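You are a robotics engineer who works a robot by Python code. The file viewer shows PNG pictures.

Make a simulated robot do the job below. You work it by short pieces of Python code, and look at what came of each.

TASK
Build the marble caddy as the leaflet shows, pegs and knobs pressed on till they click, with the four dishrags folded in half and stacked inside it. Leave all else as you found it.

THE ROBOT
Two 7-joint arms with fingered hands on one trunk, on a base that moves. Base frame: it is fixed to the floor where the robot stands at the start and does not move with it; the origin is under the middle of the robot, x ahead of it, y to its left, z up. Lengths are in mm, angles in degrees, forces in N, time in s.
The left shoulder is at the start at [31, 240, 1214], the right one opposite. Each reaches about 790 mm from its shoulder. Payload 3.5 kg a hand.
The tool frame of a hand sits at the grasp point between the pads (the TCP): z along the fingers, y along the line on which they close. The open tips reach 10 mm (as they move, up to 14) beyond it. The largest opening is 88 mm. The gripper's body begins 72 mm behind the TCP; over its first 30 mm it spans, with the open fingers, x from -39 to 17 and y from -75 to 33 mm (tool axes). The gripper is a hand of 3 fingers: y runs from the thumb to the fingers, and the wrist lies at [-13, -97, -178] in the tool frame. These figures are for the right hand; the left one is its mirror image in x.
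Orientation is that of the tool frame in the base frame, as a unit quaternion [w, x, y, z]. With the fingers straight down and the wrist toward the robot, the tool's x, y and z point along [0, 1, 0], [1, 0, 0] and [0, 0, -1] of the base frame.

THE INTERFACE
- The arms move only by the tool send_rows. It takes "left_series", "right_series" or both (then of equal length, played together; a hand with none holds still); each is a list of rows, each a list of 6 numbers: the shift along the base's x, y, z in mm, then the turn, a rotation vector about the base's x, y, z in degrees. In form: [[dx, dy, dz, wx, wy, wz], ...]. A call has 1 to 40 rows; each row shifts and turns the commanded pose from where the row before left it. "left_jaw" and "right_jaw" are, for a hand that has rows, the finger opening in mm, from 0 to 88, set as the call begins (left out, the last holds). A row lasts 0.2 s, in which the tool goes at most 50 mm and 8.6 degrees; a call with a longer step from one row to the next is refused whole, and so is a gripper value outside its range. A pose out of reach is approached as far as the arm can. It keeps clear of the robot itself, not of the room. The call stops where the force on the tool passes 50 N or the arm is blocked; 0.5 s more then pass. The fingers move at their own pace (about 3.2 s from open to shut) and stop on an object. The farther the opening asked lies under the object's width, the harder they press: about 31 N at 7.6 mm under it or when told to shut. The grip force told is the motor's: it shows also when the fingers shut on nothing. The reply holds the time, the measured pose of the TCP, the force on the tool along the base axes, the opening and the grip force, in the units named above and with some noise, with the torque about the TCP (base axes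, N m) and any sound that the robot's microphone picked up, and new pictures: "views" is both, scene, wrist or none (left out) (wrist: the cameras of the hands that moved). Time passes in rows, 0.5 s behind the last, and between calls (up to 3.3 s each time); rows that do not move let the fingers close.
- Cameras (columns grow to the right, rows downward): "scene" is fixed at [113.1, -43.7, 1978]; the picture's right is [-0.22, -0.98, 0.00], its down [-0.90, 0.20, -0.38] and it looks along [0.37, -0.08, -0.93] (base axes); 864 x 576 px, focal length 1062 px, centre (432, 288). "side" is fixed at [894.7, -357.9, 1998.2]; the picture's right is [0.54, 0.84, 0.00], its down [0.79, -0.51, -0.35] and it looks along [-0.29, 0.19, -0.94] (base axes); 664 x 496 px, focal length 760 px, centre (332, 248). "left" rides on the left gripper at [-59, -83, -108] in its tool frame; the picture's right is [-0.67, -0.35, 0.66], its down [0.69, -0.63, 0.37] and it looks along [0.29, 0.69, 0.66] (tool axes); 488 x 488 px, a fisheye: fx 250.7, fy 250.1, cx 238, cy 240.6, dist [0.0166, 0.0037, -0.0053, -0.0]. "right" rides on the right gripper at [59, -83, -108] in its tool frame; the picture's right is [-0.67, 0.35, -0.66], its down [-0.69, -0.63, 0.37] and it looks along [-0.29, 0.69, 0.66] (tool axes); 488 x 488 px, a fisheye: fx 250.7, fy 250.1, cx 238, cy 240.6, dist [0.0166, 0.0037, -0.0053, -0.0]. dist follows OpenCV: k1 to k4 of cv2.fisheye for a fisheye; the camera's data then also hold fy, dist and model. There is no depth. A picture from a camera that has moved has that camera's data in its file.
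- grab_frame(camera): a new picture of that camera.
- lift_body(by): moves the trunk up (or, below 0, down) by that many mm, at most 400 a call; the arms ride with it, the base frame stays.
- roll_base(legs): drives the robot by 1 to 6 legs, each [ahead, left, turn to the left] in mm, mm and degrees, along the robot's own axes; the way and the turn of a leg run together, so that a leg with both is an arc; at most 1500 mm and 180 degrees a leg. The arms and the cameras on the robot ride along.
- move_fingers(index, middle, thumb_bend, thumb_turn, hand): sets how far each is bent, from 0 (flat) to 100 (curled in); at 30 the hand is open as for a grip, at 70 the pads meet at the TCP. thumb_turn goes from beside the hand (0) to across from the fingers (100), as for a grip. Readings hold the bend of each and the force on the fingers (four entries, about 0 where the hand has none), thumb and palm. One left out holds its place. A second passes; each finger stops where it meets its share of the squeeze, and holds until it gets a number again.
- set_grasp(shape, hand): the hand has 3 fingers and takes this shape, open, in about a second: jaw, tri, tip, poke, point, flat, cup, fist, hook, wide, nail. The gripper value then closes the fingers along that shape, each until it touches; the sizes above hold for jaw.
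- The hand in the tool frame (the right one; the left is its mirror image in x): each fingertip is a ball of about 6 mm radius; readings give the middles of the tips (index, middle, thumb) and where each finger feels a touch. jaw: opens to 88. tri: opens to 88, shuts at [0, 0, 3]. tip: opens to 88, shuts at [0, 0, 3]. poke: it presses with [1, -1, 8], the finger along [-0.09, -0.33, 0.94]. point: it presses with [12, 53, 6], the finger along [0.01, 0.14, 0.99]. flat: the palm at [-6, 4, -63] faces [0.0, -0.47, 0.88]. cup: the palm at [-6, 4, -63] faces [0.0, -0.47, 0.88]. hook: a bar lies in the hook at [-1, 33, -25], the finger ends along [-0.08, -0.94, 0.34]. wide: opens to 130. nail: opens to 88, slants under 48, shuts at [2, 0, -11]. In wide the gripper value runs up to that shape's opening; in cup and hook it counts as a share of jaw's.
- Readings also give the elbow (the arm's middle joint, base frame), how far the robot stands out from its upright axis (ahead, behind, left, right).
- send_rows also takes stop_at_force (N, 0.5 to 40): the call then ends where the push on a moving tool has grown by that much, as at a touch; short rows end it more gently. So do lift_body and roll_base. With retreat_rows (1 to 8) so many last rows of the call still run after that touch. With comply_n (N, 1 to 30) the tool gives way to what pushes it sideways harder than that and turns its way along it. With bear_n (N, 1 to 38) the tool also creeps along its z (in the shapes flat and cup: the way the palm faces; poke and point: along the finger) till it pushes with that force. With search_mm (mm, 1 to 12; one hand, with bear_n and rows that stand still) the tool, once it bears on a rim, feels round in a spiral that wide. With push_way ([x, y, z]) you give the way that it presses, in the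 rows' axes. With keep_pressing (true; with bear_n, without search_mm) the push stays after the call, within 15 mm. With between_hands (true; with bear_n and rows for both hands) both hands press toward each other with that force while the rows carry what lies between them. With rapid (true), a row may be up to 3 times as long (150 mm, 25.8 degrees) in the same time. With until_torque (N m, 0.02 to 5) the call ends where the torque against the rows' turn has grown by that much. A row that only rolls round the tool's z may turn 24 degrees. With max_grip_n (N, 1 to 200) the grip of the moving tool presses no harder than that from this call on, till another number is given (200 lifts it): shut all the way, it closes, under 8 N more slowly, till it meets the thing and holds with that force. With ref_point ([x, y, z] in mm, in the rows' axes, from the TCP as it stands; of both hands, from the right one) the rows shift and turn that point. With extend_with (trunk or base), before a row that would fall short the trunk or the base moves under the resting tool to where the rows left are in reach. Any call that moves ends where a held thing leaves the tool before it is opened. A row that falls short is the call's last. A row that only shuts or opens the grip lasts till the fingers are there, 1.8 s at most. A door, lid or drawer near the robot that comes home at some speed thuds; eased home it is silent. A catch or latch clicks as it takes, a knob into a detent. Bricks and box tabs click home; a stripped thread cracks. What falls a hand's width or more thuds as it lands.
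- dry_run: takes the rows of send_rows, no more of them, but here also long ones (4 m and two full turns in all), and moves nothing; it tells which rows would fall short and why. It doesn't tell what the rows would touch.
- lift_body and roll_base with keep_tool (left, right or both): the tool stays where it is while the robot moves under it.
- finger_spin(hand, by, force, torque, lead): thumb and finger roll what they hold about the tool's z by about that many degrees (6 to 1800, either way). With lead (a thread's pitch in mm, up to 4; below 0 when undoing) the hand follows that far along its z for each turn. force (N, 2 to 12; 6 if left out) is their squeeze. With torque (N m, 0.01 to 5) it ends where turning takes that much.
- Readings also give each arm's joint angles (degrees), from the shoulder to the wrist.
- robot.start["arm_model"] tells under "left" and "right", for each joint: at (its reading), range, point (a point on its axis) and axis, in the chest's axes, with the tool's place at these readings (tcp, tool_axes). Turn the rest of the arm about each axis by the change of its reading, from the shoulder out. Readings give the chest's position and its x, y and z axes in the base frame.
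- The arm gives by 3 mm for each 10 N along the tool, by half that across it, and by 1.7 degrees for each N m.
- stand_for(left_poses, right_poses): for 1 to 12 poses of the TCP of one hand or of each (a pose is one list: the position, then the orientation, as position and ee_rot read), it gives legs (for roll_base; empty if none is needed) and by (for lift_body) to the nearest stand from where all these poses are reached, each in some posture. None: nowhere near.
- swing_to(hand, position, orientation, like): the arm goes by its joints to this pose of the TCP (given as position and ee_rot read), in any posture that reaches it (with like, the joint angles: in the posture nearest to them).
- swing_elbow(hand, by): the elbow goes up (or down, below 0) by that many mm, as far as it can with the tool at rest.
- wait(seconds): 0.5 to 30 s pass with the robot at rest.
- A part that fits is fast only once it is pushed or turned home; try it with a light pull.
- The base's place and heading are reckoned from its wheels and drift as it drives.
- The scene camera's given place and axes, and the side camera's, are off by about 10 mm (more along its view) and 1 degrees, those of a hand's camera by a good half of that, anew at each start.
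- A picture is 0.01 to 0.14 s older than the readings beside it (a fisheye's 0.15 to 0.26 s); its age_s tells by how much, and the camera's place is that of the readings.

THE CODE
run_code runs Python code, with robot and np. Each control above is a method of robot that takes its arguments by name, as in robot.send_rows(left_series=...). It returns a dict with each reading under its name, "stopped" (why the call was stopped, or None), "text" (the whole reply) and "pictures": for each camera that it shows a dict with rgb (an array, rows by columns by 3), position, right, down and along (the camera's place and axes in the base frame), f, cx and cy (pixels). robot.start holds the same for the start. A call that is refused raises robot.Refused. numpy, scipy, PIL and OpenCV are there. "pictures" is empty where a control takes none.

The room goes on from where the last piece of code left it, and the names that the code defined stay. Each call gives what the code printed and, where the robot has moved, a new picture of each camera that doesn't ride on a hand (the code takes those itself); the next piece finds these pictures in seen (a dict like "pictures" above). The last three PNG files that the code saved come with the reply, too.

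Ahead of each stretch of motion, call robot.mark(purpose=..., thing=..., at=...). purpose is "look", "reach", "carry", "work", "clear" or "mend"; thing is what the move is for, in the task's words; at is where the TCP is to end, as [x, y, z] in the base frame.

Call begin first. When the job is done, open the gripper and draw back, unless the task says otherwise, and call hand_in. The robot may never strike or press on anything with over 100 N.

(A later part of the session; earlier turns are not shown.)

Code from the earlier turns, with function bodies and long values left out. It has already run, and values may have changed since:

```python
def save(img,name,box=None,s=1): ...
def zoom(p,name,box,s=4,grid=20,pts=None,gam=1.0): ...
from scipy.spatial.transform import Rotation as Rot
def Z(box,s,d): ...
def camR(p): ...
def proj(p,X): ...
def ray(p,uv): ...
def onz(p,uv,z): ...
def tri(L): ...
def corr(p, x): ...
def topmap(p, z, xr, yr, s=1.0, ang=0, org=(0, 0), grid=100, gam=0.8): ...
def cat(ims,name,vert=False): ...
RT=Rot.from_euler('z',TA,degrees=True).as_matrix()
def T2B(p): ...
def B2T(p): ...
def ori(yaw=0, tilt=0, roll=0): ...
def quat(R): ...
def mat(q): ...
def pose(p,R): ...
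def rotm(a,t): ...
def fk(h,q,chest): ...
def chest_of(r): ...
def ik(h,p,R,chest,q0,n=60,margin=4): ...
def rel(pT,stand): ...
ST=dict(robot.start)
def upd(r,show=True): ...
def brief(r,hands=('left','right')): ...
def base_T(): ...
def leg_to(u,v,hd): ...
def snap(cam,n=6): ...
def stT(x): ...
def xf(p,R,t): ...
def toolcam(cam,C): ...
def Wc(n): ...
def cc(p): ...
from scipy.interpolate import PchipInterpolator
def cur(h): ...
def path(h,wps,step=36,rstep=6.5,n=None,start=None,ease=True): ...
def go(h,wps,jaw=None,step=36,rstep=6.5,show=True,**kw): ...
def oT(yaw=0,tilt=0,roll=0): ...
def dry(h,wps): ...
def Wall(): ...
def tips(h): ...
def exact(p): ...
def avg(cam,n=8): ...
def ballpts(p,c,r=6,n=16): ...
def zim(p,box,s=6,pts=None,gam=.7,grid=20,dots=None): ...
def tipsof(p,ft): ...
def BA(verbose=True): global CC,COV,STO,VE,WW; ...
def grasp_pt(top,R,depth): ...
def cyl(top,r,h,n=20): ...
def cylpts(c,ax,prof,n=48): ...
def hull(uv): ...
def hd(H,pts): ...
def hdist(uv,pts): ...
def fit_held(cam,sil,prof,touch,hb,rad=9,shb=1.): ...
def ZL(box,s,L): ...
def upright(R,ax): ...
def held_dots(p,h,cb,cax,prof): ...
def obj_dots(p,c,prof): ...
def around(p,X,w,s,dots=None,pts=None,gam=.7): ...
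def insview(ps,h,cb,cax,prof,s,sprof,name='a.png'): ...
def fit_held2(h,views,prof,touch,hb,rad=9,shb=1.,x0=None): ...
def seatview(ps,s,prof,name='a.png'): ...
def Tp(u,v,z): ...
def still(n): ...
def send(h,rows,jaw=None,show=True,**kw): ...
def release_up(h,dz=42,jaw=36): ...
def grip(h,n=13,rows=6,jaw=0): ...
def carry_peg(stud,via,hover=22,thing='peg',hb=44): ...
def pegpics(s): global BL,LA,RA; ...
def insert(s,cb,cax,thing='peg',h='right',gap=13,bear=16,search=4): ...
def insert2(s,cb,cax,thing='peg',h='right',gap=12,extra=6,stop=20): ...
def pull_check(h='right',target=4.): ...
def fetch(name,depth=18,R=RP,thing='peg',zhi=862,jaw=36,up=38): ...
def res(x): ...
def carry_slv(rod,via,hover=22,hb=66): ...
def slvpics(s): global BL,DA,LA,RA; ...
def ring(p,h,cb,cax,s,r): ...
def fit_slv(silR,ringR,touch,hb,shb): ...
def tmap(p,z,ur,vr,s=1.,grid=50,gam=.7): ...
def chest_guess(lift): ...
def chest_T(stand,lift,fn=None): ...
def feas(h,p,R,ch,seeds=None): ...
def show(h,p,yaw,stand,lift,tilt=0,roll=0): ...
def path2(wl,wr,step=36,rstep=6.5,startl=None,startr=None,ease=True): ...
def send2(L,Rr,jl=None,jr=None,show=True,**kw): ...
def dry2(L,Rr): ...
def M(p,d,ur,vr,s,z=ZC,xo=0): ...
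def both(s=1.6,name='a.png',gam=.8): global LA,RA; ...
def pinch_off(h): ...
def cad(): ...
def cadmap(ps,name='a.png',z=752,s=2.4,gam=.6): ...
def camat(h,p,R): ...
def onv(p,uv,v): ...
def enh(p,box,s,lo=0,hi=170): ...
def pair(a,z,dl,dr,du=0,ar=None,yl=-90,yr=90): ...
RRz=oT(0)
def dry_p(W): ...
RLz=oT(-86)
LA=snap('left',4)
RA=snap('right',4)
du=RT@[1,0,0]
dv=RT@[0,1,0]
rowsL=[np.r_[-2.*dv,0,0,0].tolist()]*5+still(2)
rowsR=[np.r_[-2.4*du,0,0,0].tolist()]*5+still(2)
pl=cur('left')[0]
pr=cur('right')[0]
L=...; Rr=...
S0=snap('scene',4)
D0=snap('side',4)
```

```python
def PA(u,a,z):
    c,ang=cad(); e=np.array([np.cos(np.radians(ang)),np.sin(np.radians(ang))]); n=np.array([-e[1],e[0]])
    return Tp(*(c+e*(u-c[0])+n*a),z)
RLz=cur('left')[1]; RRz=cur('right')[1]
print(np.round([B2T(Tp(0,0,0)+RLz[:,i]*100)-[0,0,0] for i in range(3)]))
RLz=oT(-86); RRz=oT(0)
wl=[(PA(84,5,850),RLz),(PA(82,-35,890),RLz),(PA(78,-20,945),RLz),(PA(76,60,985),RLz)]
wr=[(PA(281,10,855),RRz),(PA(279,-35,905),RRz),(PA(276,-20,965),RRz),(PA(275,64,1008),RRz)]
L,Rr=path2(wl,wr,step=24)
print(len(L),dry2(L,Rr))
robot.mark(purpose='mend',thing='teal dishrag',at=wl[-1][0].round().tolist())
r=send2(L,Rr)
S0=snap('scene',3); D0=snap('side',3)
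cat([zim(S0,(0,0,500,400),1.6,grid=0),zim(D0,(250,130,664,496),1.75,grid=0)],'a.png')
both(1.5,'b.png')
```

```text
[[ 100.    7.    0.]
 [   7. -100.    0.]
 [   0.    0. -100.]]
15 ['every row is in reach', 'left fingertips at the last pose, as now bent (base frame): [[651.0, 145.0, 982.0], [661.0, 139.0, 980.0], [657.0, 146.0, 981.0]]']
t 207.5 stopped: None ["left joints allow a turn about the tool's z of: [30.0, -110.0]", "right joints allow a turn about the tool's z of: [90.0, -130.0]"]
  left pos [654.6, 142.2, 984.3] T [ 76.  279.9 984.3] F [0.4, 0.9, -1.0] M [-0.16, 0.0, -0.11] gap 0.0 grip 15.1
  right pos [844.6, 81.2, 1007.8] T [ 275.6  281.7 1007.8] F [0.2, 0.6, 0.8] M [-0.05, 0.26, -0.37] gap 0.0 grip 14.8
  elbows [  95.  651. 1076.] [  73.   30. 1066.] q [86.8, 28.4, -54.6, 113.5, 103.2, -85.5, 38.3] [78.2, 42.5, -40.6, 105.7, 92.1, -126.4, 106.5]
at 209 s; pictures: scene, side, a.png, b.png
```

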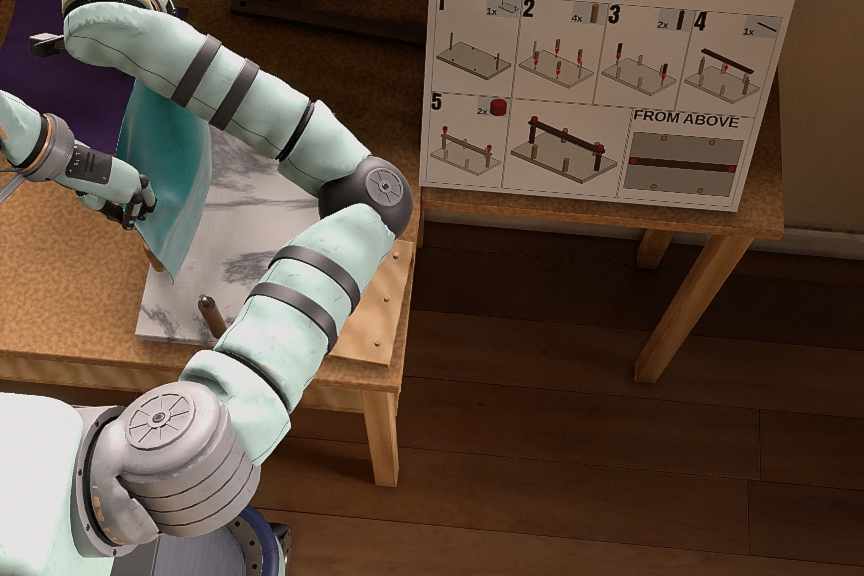

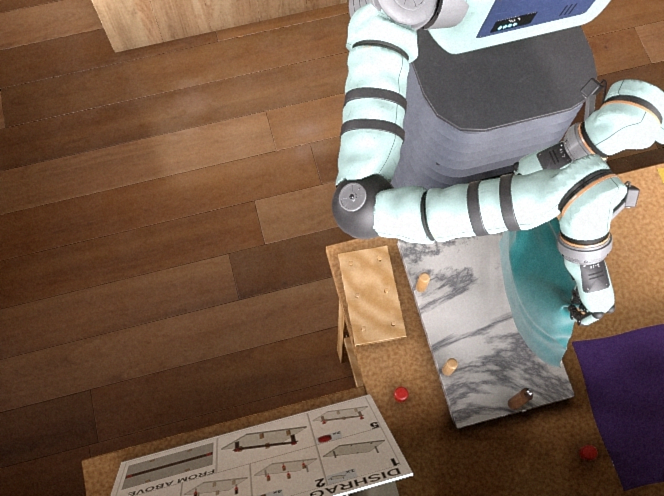

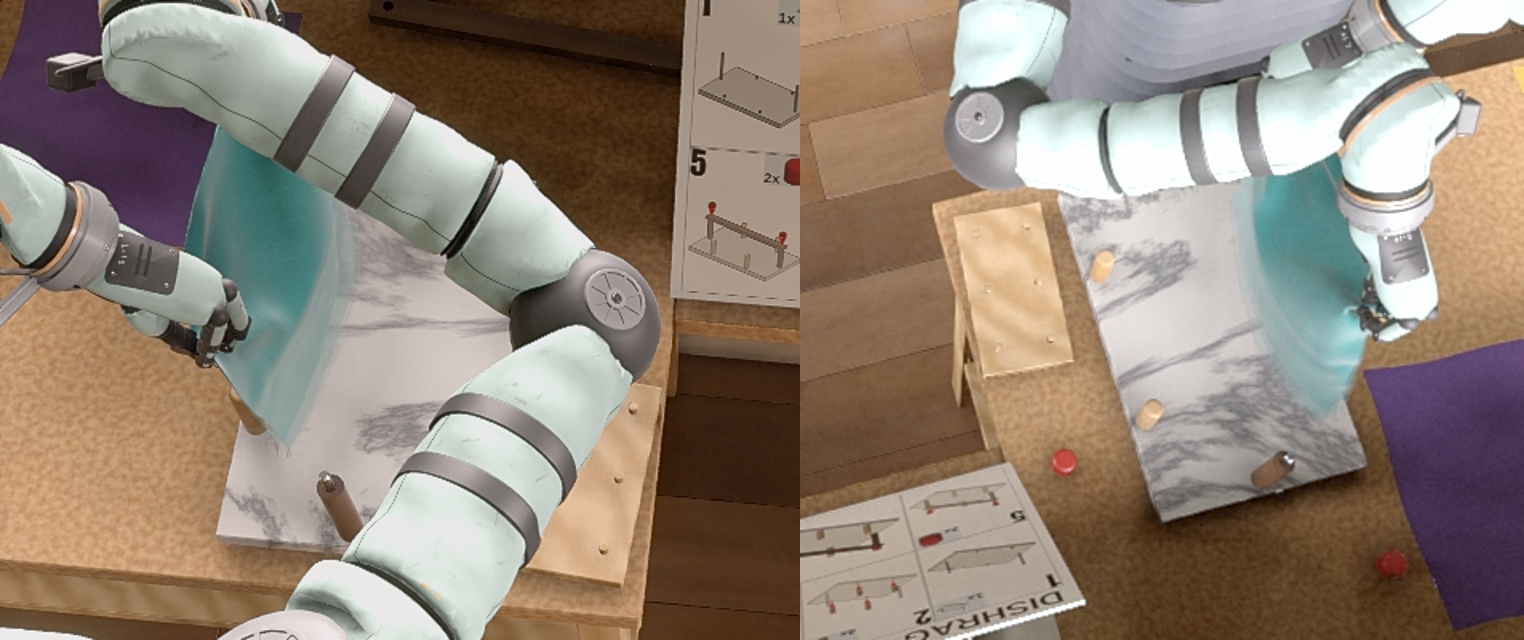

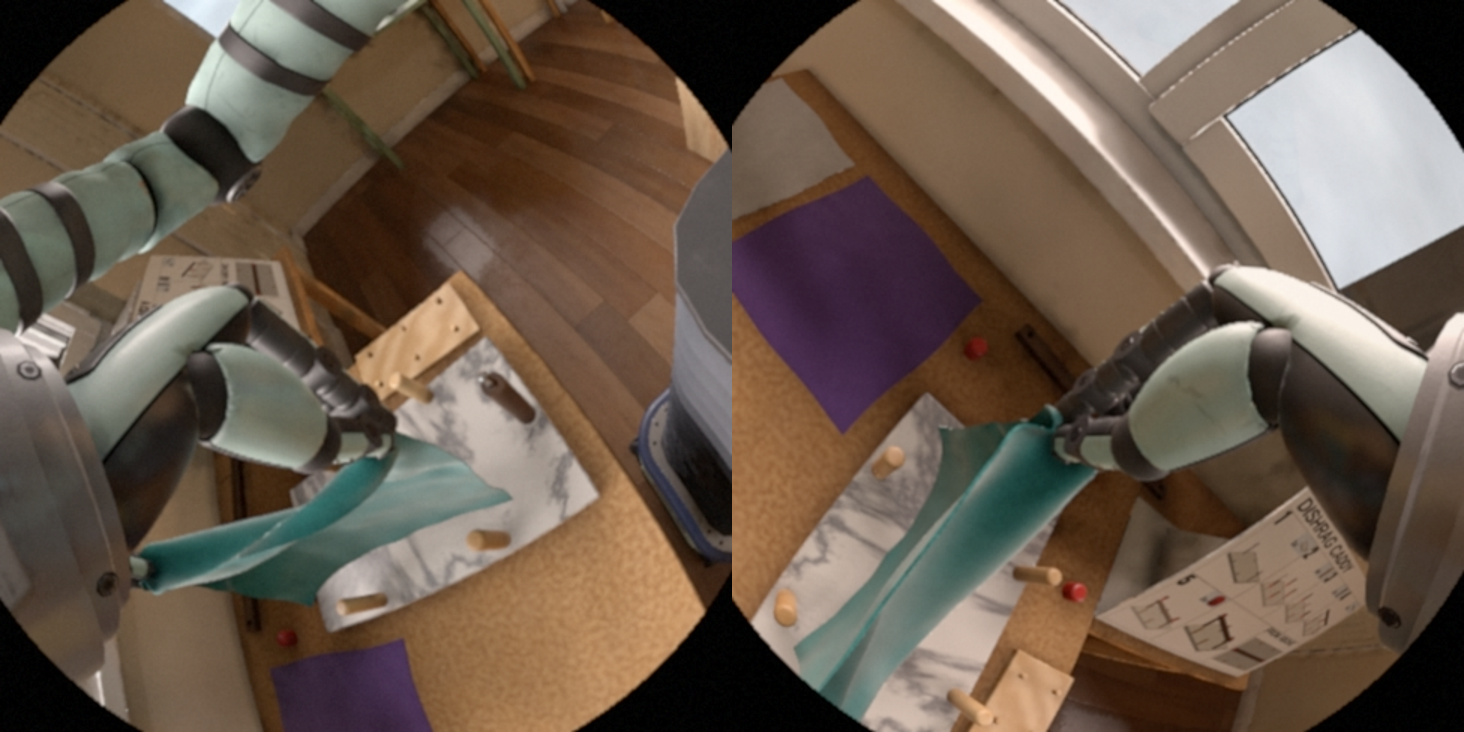

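```python
S0=snap('scene',3); D0=snap('side',3)
RA=snap('right',3); LA=snap('left',3)
cat([zim(S0,(90,40,260,320),3.2),zim(D0,(470,200,620,400),4.4)],'a.png')
cat([zim(LA,(80,240,380,440),2.8),zim(RA,(0,240,280,488),2.6)],'b.png')
```

```text
at 209 s; pictures: a.png, b.png
```

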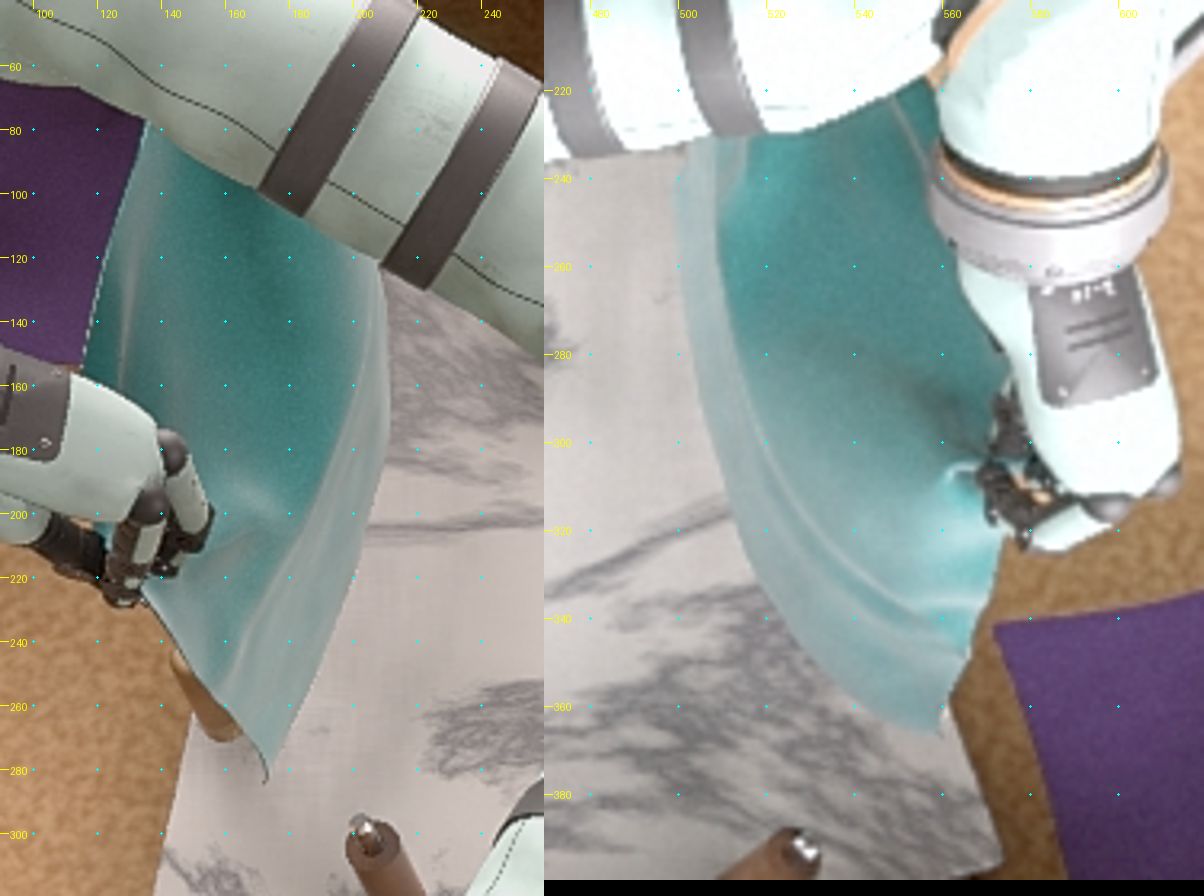

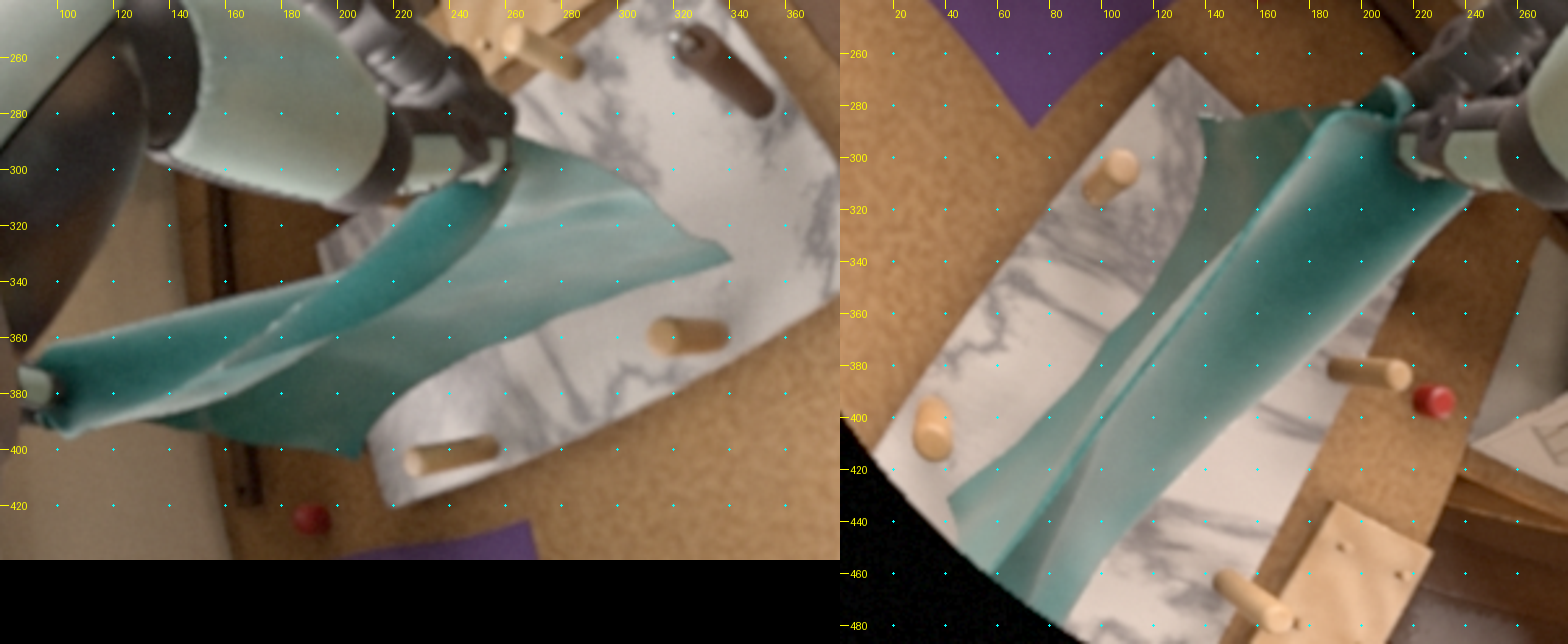

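```python
def triT(L):
    X=tri([(cc(p),uv) for p,uv in L]); 
    return B2T(X).round(1),[ (proj(cc(p),X)[0]-uv).round(1).tolist() for p,uv in L]
print('near',triT([(S0,(172.5,283.5)),(LA,(340.5,331.5)),(RA,(41.5,432))]))
print('near',triT([(S0,(172.5,283.5)),(LA,(340.5,331.5))]))
print('far',triT([(D0,(559.5,366)),(LA,(208,403)),(RA,(137.5,284.5))]))
# hem in between: scene silhouette at z=770
for uv in [(185,255),(200,215),(210,175),(210,140)]: print(uv,B2T(onz(cc(S0),uv,770)).round())
for uv in [(540,361),(520,337),(508,305),(500,260)]: print(uv,B2T(onz(cc(D0),uv,770)).round())
for uv in [(300,345),(260,362),(220,381),(211,395)]: print(uv,B2T(onz(cc(LA),uv,770)).round())
```

```text
near (array([ 94. , 283.4, 763.8]), [[0.2, -0.5], [0.7, 0.5], [0.5, 0.6]])
near (array([ 93.3, 282.9, 765.7]), [[0.2, -0.5], [0.5, -0.1]])
far (array([322.5, 294.3, 805.2]), [[-0.1, 0.6], [-0.6, 1.5], [-0.1, 2.2]])
(185, 255) [130. 273. 770.]
(200, 215) [187. 264. 770.]
(210, 175) [245. 261. 770.]
(210, 140) [296. 269. 770.]
(540, 361) [301. 279. 770.]
(520, 337) [254. 261. 770.]
(508, 305) [196. 260. 770.]
(500, 260) [116. 274. 770.]
(300, 345) [152. 269. 770.]
(260, 362) [224. 260. 770.]
(220, 381) [314. 256. 770.]
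(211, 395) [344. 273. 770.]
at 209 s; pictures: none, as the robot has not moved
```

```python
RA=snap('right',8); LA=snap('left',8); D0=snap('side',8)
cat([zim(RA,(120,255,250,335),6.5,grid=10,gam=.55),zim(LA,(80,345,230,425),5.6,grid=10,gam=.55)],'a.png',vert=True)
cat([zim(D0,(520,270,610,375),8,grid=10,gam=1.0)],'b.png')
```

```text
at 209 s; pictures: a.png, b.png
```

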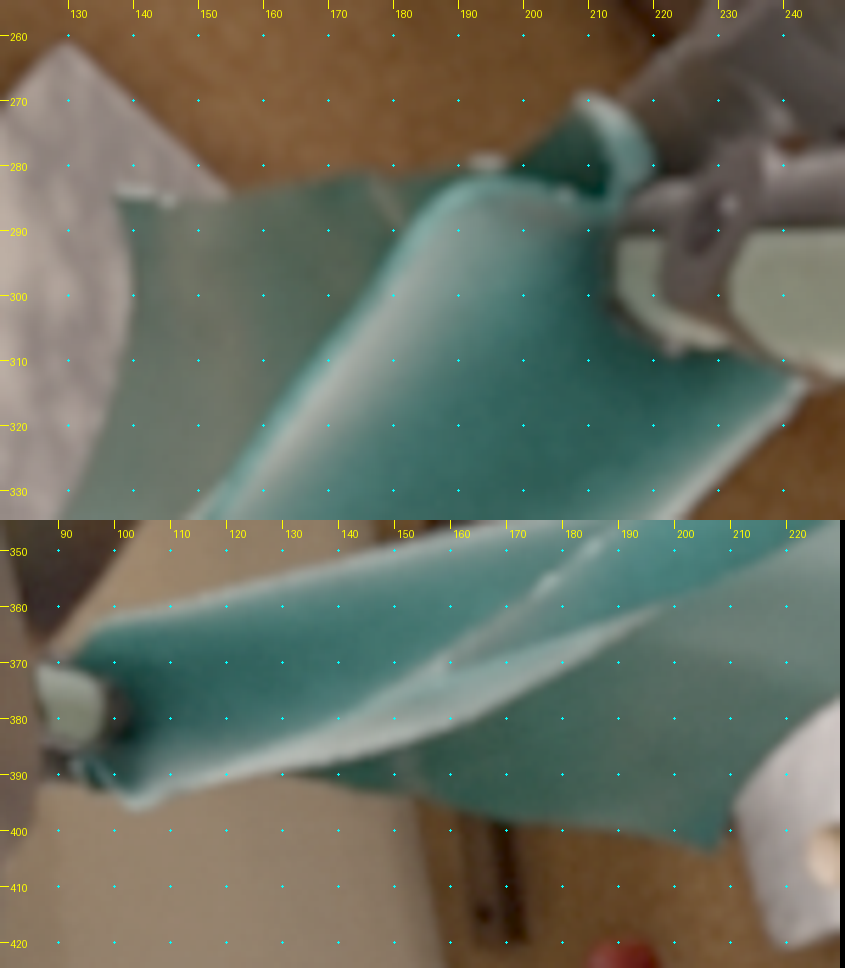

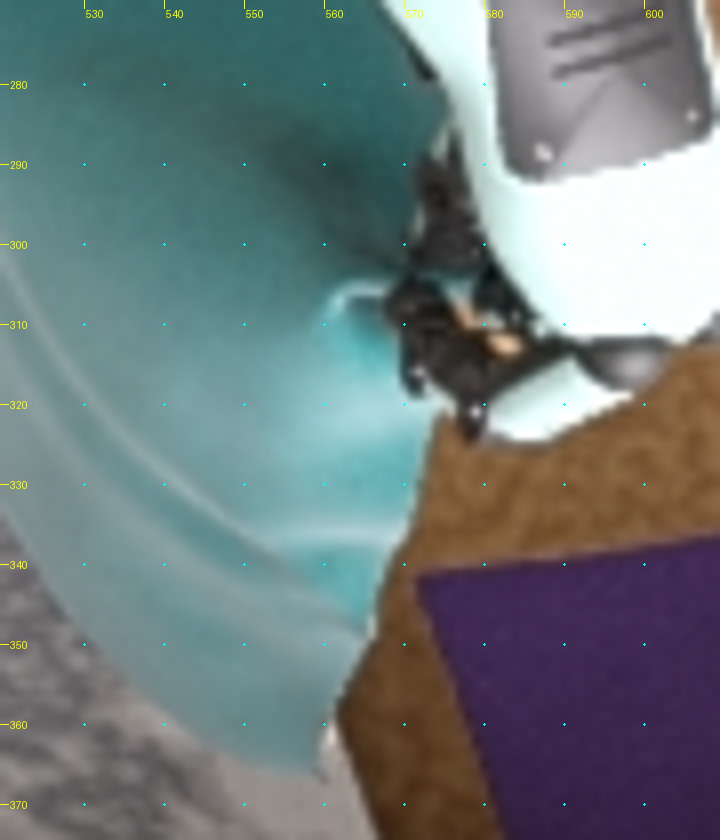

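```python
wl=[(PA(94,72,986),RLz)]; wr=[(PA(297,68,978),RRz)]
L,Rr=path2(wl,wr,step=10)
print(len(L),dry2(L,Rr))
r=send2(L,Rr)
```

```text
6 ['every row is in reach', 'left fingertips at the last pose, as now bent (base frame): [[672.0, 150.0, 984.0], [683.0, 144.0, 982.0], [678.0, 151.0, 983.0]]']
t 210.6 stopped: None ["left joints allow a turn about the tool's z of: [40.0, -120.0]", "right joints allow a turn about the tool's z of: [90.0, -140.0]"]
  left pos [676.4, 146.9, 986.4] T [ 95.3 291.2 986.4] F [0.8, 1.6, -1.0] M [-0.34, 0.06, -0.19] gap 0.0 grip 14.9
  right pos [867.0, 78.9, 977.6] T [297.6 286.5 977.6] F [1.0, 0.5, -1.4] M [-0.3, 0.22, -0.17] gap 0.0 grip 14.9
  elbows [  93.  662. 1076.] [  73.   43. 1041.] q [86.2, 30.3, -53.5, 111.6, 105.2, -85.7, 34.2] [74.9, 38.4, -39.9, 100.3, 83.7, -121.5, 98.9]
at 211 s; pictures: scene, side
```

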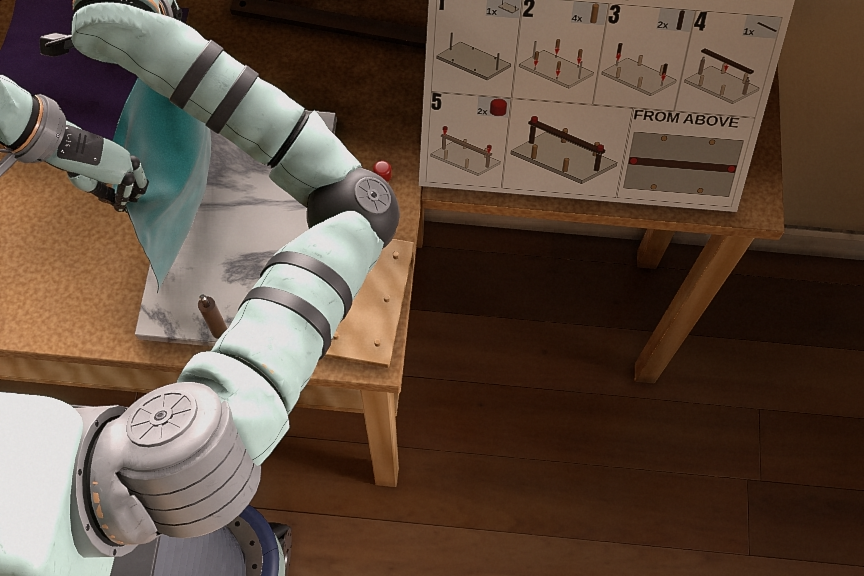

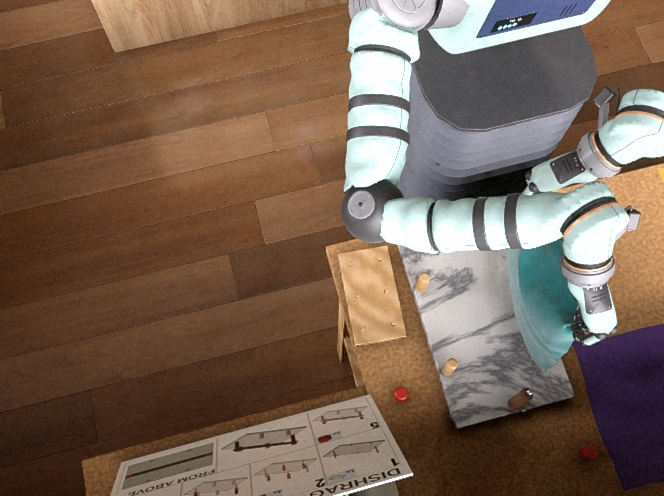

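```python
def look4(b1=(70,20,260,320),b2=(470,200,620,400),b3=(80,240,380,440),b4=(0,240,280,488)):
    global S0,D0,RA,LA
    S0=snap('scene',3); D0=snap('side',3); RA=snap('right',3); LA=snap('left',3)
    cat([zim(S0,b1,850/(b1[3]-b1[1])),zim(D0,b2,850/(b2[3]-b2[1]))],'a.png')
    cat([zim(LA,b3,780/(b3[2]-b3[0])),zim(RA,b4,760/(b4[2]-b4[0]))],'b.png')
look4()
```

```text
at 211 s; pictures: a.png, b.png
```

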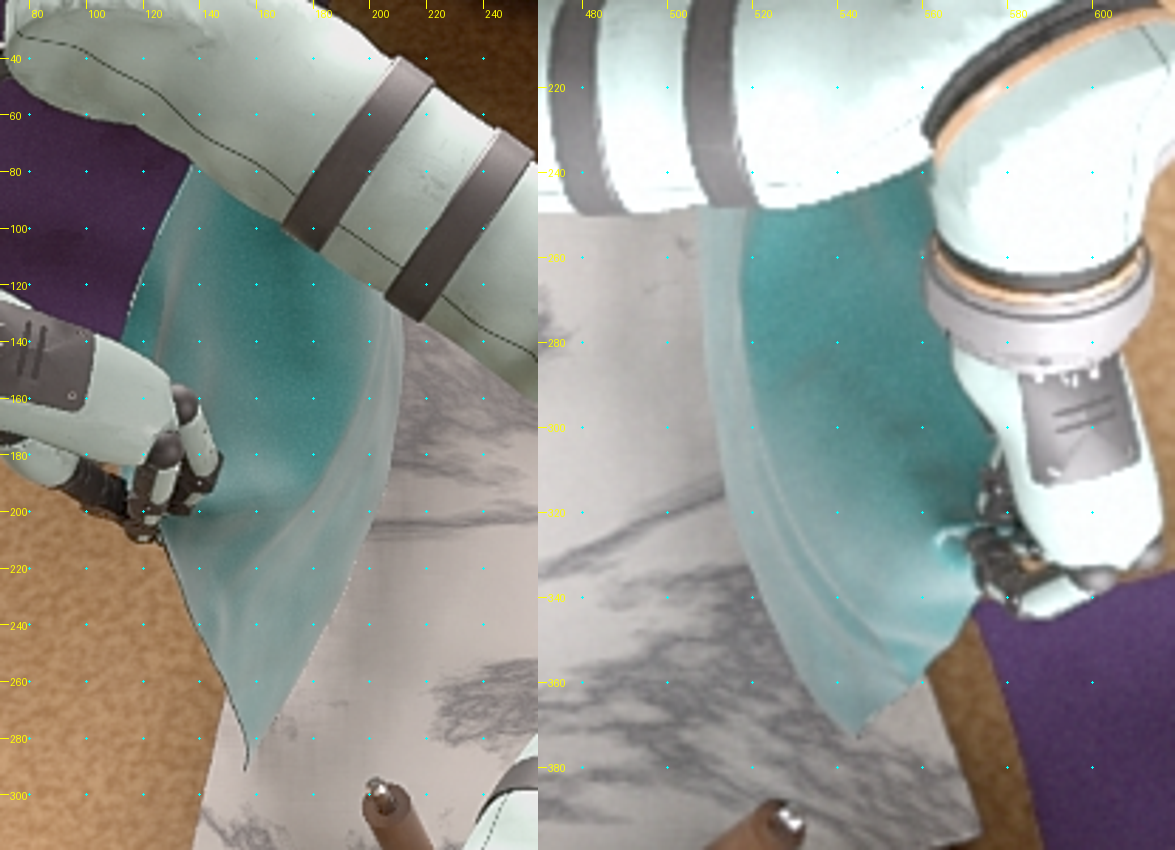

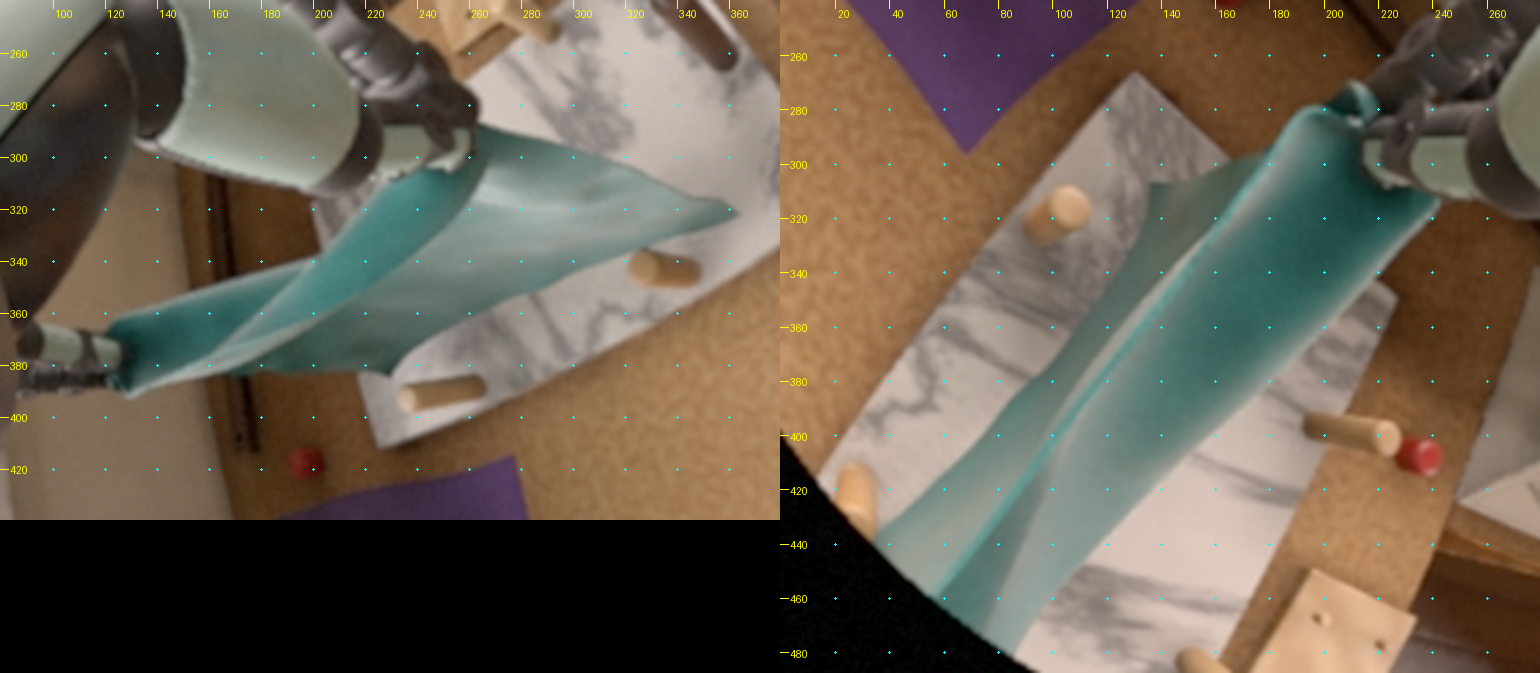

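```python
print('near',triT([(S0,(156,291.5)),(LA,(363.5,321.5))]))
print('far',triT([(D0,(545,373)),(LA,(229,384)),(RA,(135.5,307))]))
for z in (765,775):
    print(z)
    print([B2T(onz(cc(S0),uv,z))[:2].round().tolist() for uv in [(172,260),(186,235),(200,205),(208,175),(211,140)]])
    print([B2T(onz(cc(D0),uv,z))[:2].round().tolist() for uv in [(535,363),(520,338),(511,305),(507,260)]])
    print([B2T(onz(cc(LA),uv,z))[:2].round().tolist() for uv in [(340,329),(300,343),(280,353),(260,360),(240,370)]])
```

```text
near (array([ 81.2, 301. , 765.8]), [[0.4, -0.7], [0.8, -0.1]])
far (array([322. , 280.6, 768. ]), [[0.2, -0.0], [0.4, 1.0], [1.3, 1.2]])
765
[[124.0, 290.0], [160.0, 278.0], [204.0, 268.0], [247.0, 265.0], [299.0, 270.0]]
[[302.0, 271.0], [255.0, 262.0], [197.0, 267.0], [118.0, 288.0]]
[[114.0, 290.0], [175.0, 276.0], [211.0, 273.0], [249.0, 266.0], [293.0, 265.0]]
775
[[120.0, 287.0], [156.0, 275.0], [199.0, 265.0], [242.0, 262.0], [294.0, 267.0]]
[[303.0, 268.0], [257.0, 259.0], [199.0, 264.0], [121.0, 285.0]]
[[112.0, 293.0], [171.0, 279.0], [206.0, 276.0], [242.0, 269.0], [285.0, 268.0]]
at 211 s; pictures: none, as the robot has not moved
```

```python
wl=[(PA(92,72,977),RLz),(PA(91,62,968),RLz),(PA(91,40,953),RLz),(PA(91,-64,846),RLz)]
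wr=[(PA(294,79,968),RRz),(PA(293,70,959),RRz),(PA(293,47,944),RRz),(PA(293,-59,837),RRz)]
def path2s(wl,wr,step=20,rstep=6.5,ease=True):
    # both hands on one clock, so that they pass their way points together
    Pl=[cur('left')]+list(wl); Pr=[cur('right')]+list(wr)
    def seg(P,i): return max(np.linalg.norm(P[i+1][0]-P[i][0])/step,np.degrees(Rot.from_matrix(P[i+1][1]@P[i][1].T).magnitude())/rstep,.05)
    s=np.r_[0,np.cumsum([max(seg(Pl,i),seg(Pr,i)) for i in range(len(Pl)-1)])]
    N=int(np.ceil(s[-1]*1.1+1))
    while True:
        w=np.ones(N)
        if ease and N>=3: w[0]=w[-1]=.45
        if ease and N>=6: w[1]=w[-2]=.85
        t=np.r_[0,np.cumsum(w)]/w.sum()*s[-1]; out=[]
        for P in (Pl,Pr):
            Y=np.c_[[p for p,R in P],[Rot.from_matrix(R@P[0][1].T).as_rotvec() for p,R in P]]
            Y=PchipInterpolator(s,Y)(t) if len(P)>2 else Y[0]+np.outer(t/s[-1],Y[1]-Y[0])
            Rs=Rot.from_rotvec(Y[:,3:]); out.append(np.c_[np.diff(Y[:,:3],axis=0),np.degrees((Rs[1:]*Rs[:-1].inv()).as_rotvec())])
        if all(np.linalg.norm(o[:,:3],axis=1).max()<48 and np.linalg.norm(o[:,3:],axis=1).max()<8.3 for o in out): break
        N+=1
    return out[0].round(3).tolist(),out[1].round(3).tolist()
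L,Rr=path2s(wl,wr,step=14)
print(len(L),dry2(L,Rr))
robot.mark(purpose='work',thing='teal dishrag',at=wl[-1][0].round().tolist())
r=send2(L,Rr)
S0=snap('scene',3); D0=snap('side',3); both(1.5,'b.png')
cadmap([S0,D0,LA],'a.png',s=2.2)
```

```text
18 ['every row is in reach', 'left fingertips at the last pose, as now bent (base frame): [[625.0, 22.0, 844.0], [635.0, 17.0, 842.0], [631.0, 24.0, 843.0]]']
t 215.1 stopped: None ["left joints allow a turn about the tool's z of: [30.0, -80.0]", "right joints allow a turn about the tool's z of: [50.0, -140.0]"]
  left pos [628.7, 18.9, 845.5] T [ 90.2 154.7 845.5] F [0.5, 1.1, -0.7] M [-0.17, -0.03, 0.0] gap 0.0 grip 14.5
  right pos [822.2, -41.4, 837.0] T [292.8 158.2 837. ] F [0.2, 0.7, 0.4] M [-0.06, 0.18, -0.13] gap 0.0 grip 15.3
  elbows [ 62. 536. 997.] [-15. -45. 972.] q [78.9, 3.1, -64.7, 83.0, 81.4, -73.1, 23.9] [49.5, 50.6, -35.7, 103.2, 63.5, -91.9, 76.0]
at 215 s; pictures: scene, side, b.png, a.png
```

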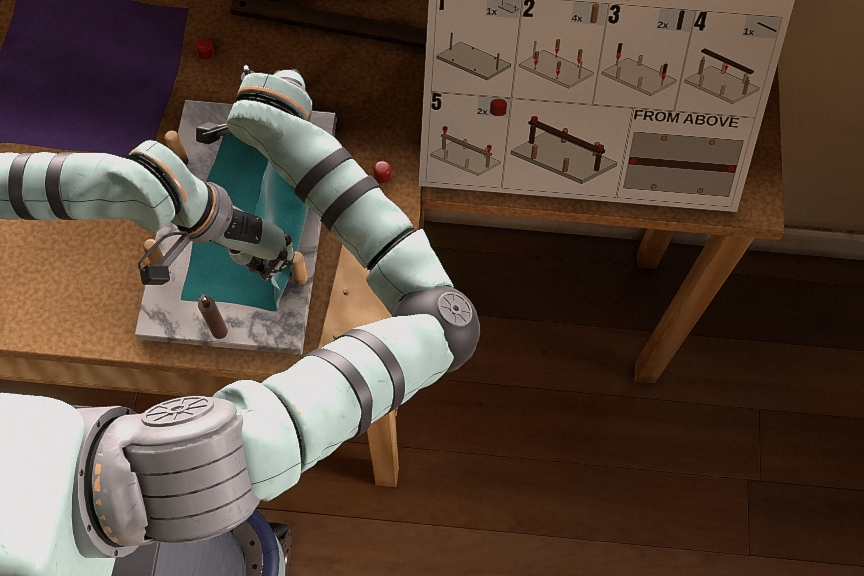

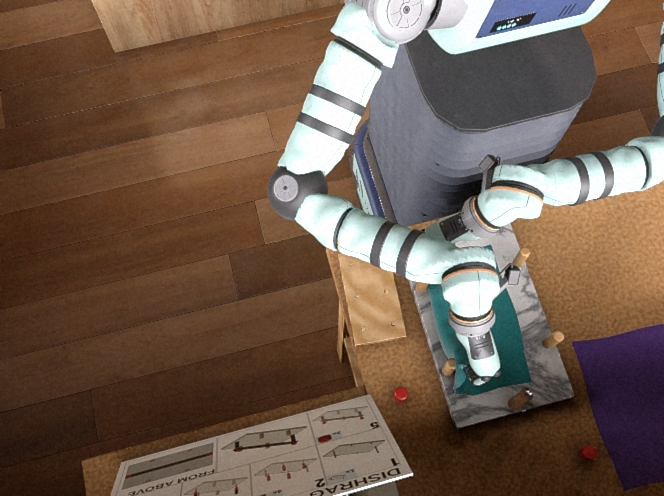

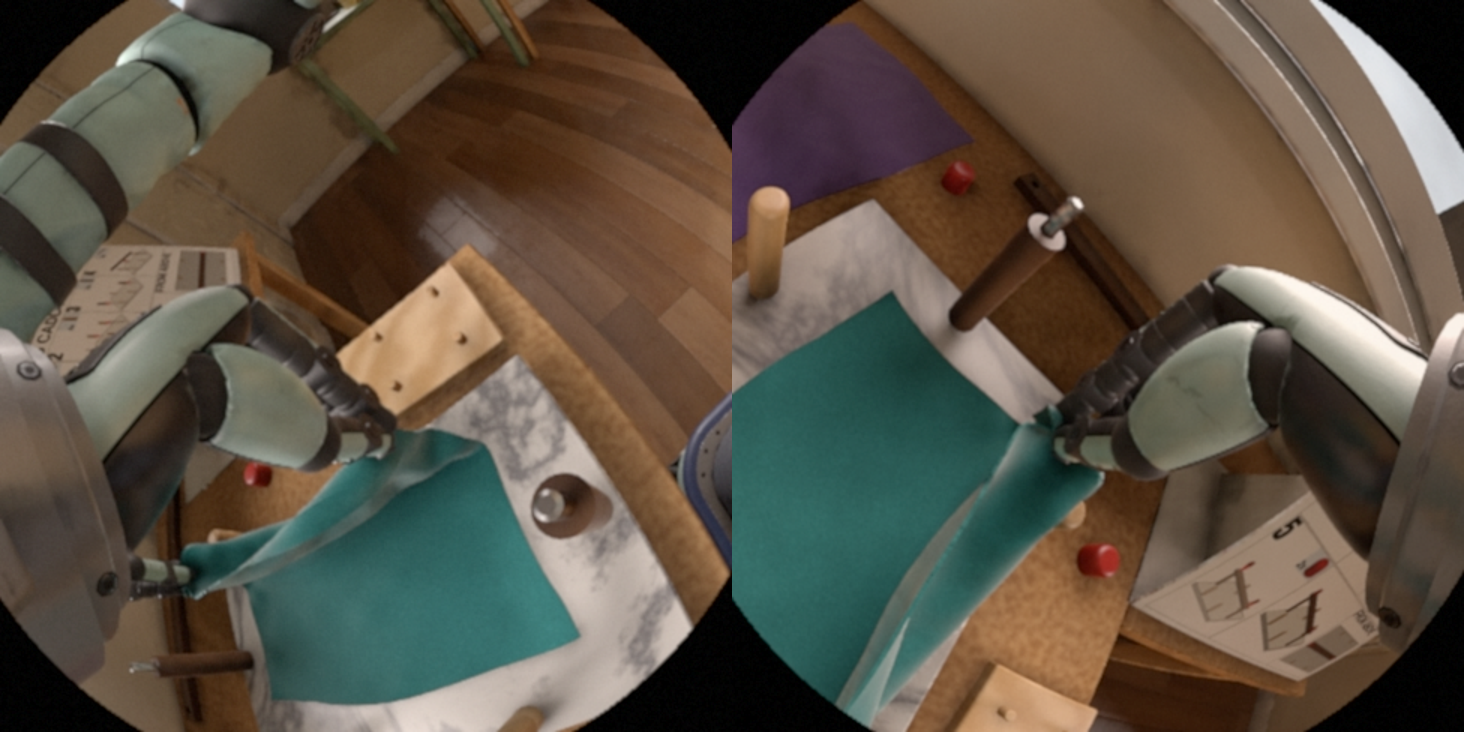

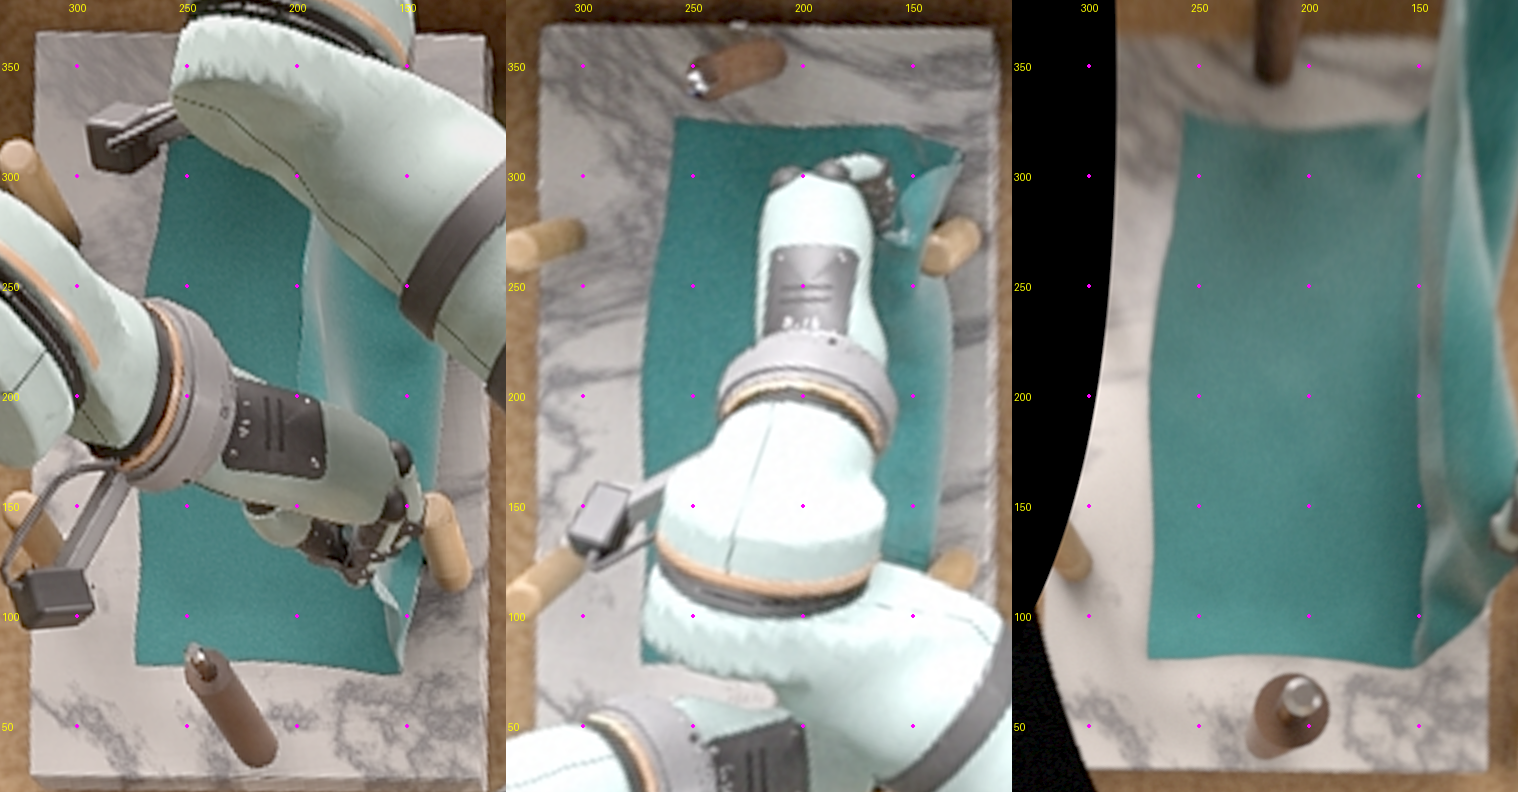

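```python
wl=[(PA(89,-30,836),RLz),(PA(88,2,808),RLz),(PA(87,22,774),RLz)]
wr=[(PA(293,-32,827),RRz),(PA(293,-6,803),RRz),(PA(293,10,774),RRz)]
L,Rr=path2s(wl,wr,step=16)
print(len(L),dry2(L,Rr))
robot.mark(purpose='work',thing='teal dishrag',at=wl[-1][0].round().tolist())
r=send2(L,Rr)
S0=snap('scene',3); D0=snap('side',3); both(1.5,'b.png')
cadmap([S0,D0,LA],'a.png',s=2.2,z=755)
```

```text
10 ['every row is in reach', 'left fingertips at the last pose, as now bent (base frame): [[649.0, 106.0, 772.0], [659.0, 99.0, 770.0], [655.0, 107.0, 771.0]]']
t 217.5 stopped: None ["left joints allow a turn about the tool's z of: [40.0, -90.0]", "right joints allow a turn about the tool's z of: [70.0, -130.0]"]
  left pos [653.3, 102.7, 774.1] T [ 87.2 242.  774.1] F [-0.1, 1.0, -1.4] M [-0.23, 0.04, 0.08] gap 0.0 grip 15.1
  right pos [844.1, 25.4, 774.4] T [292.6 228.5 774.4] F [1.1, -0.2, 0.4] M [0.08, 0.16, -0.16] gap 0.0 grip 14.8
  elbows [ 45. 624. 943.] [ -3.   6. 933.] q [64.9, 16.2, -67.5, 96.1, 74.3, -68.6, 18.7] [49.5, 38.5, -42.9, 96.6, 50.3, -89.0, 80.3]
at 218 s; pictures: scene, side, b.png, a.png
```

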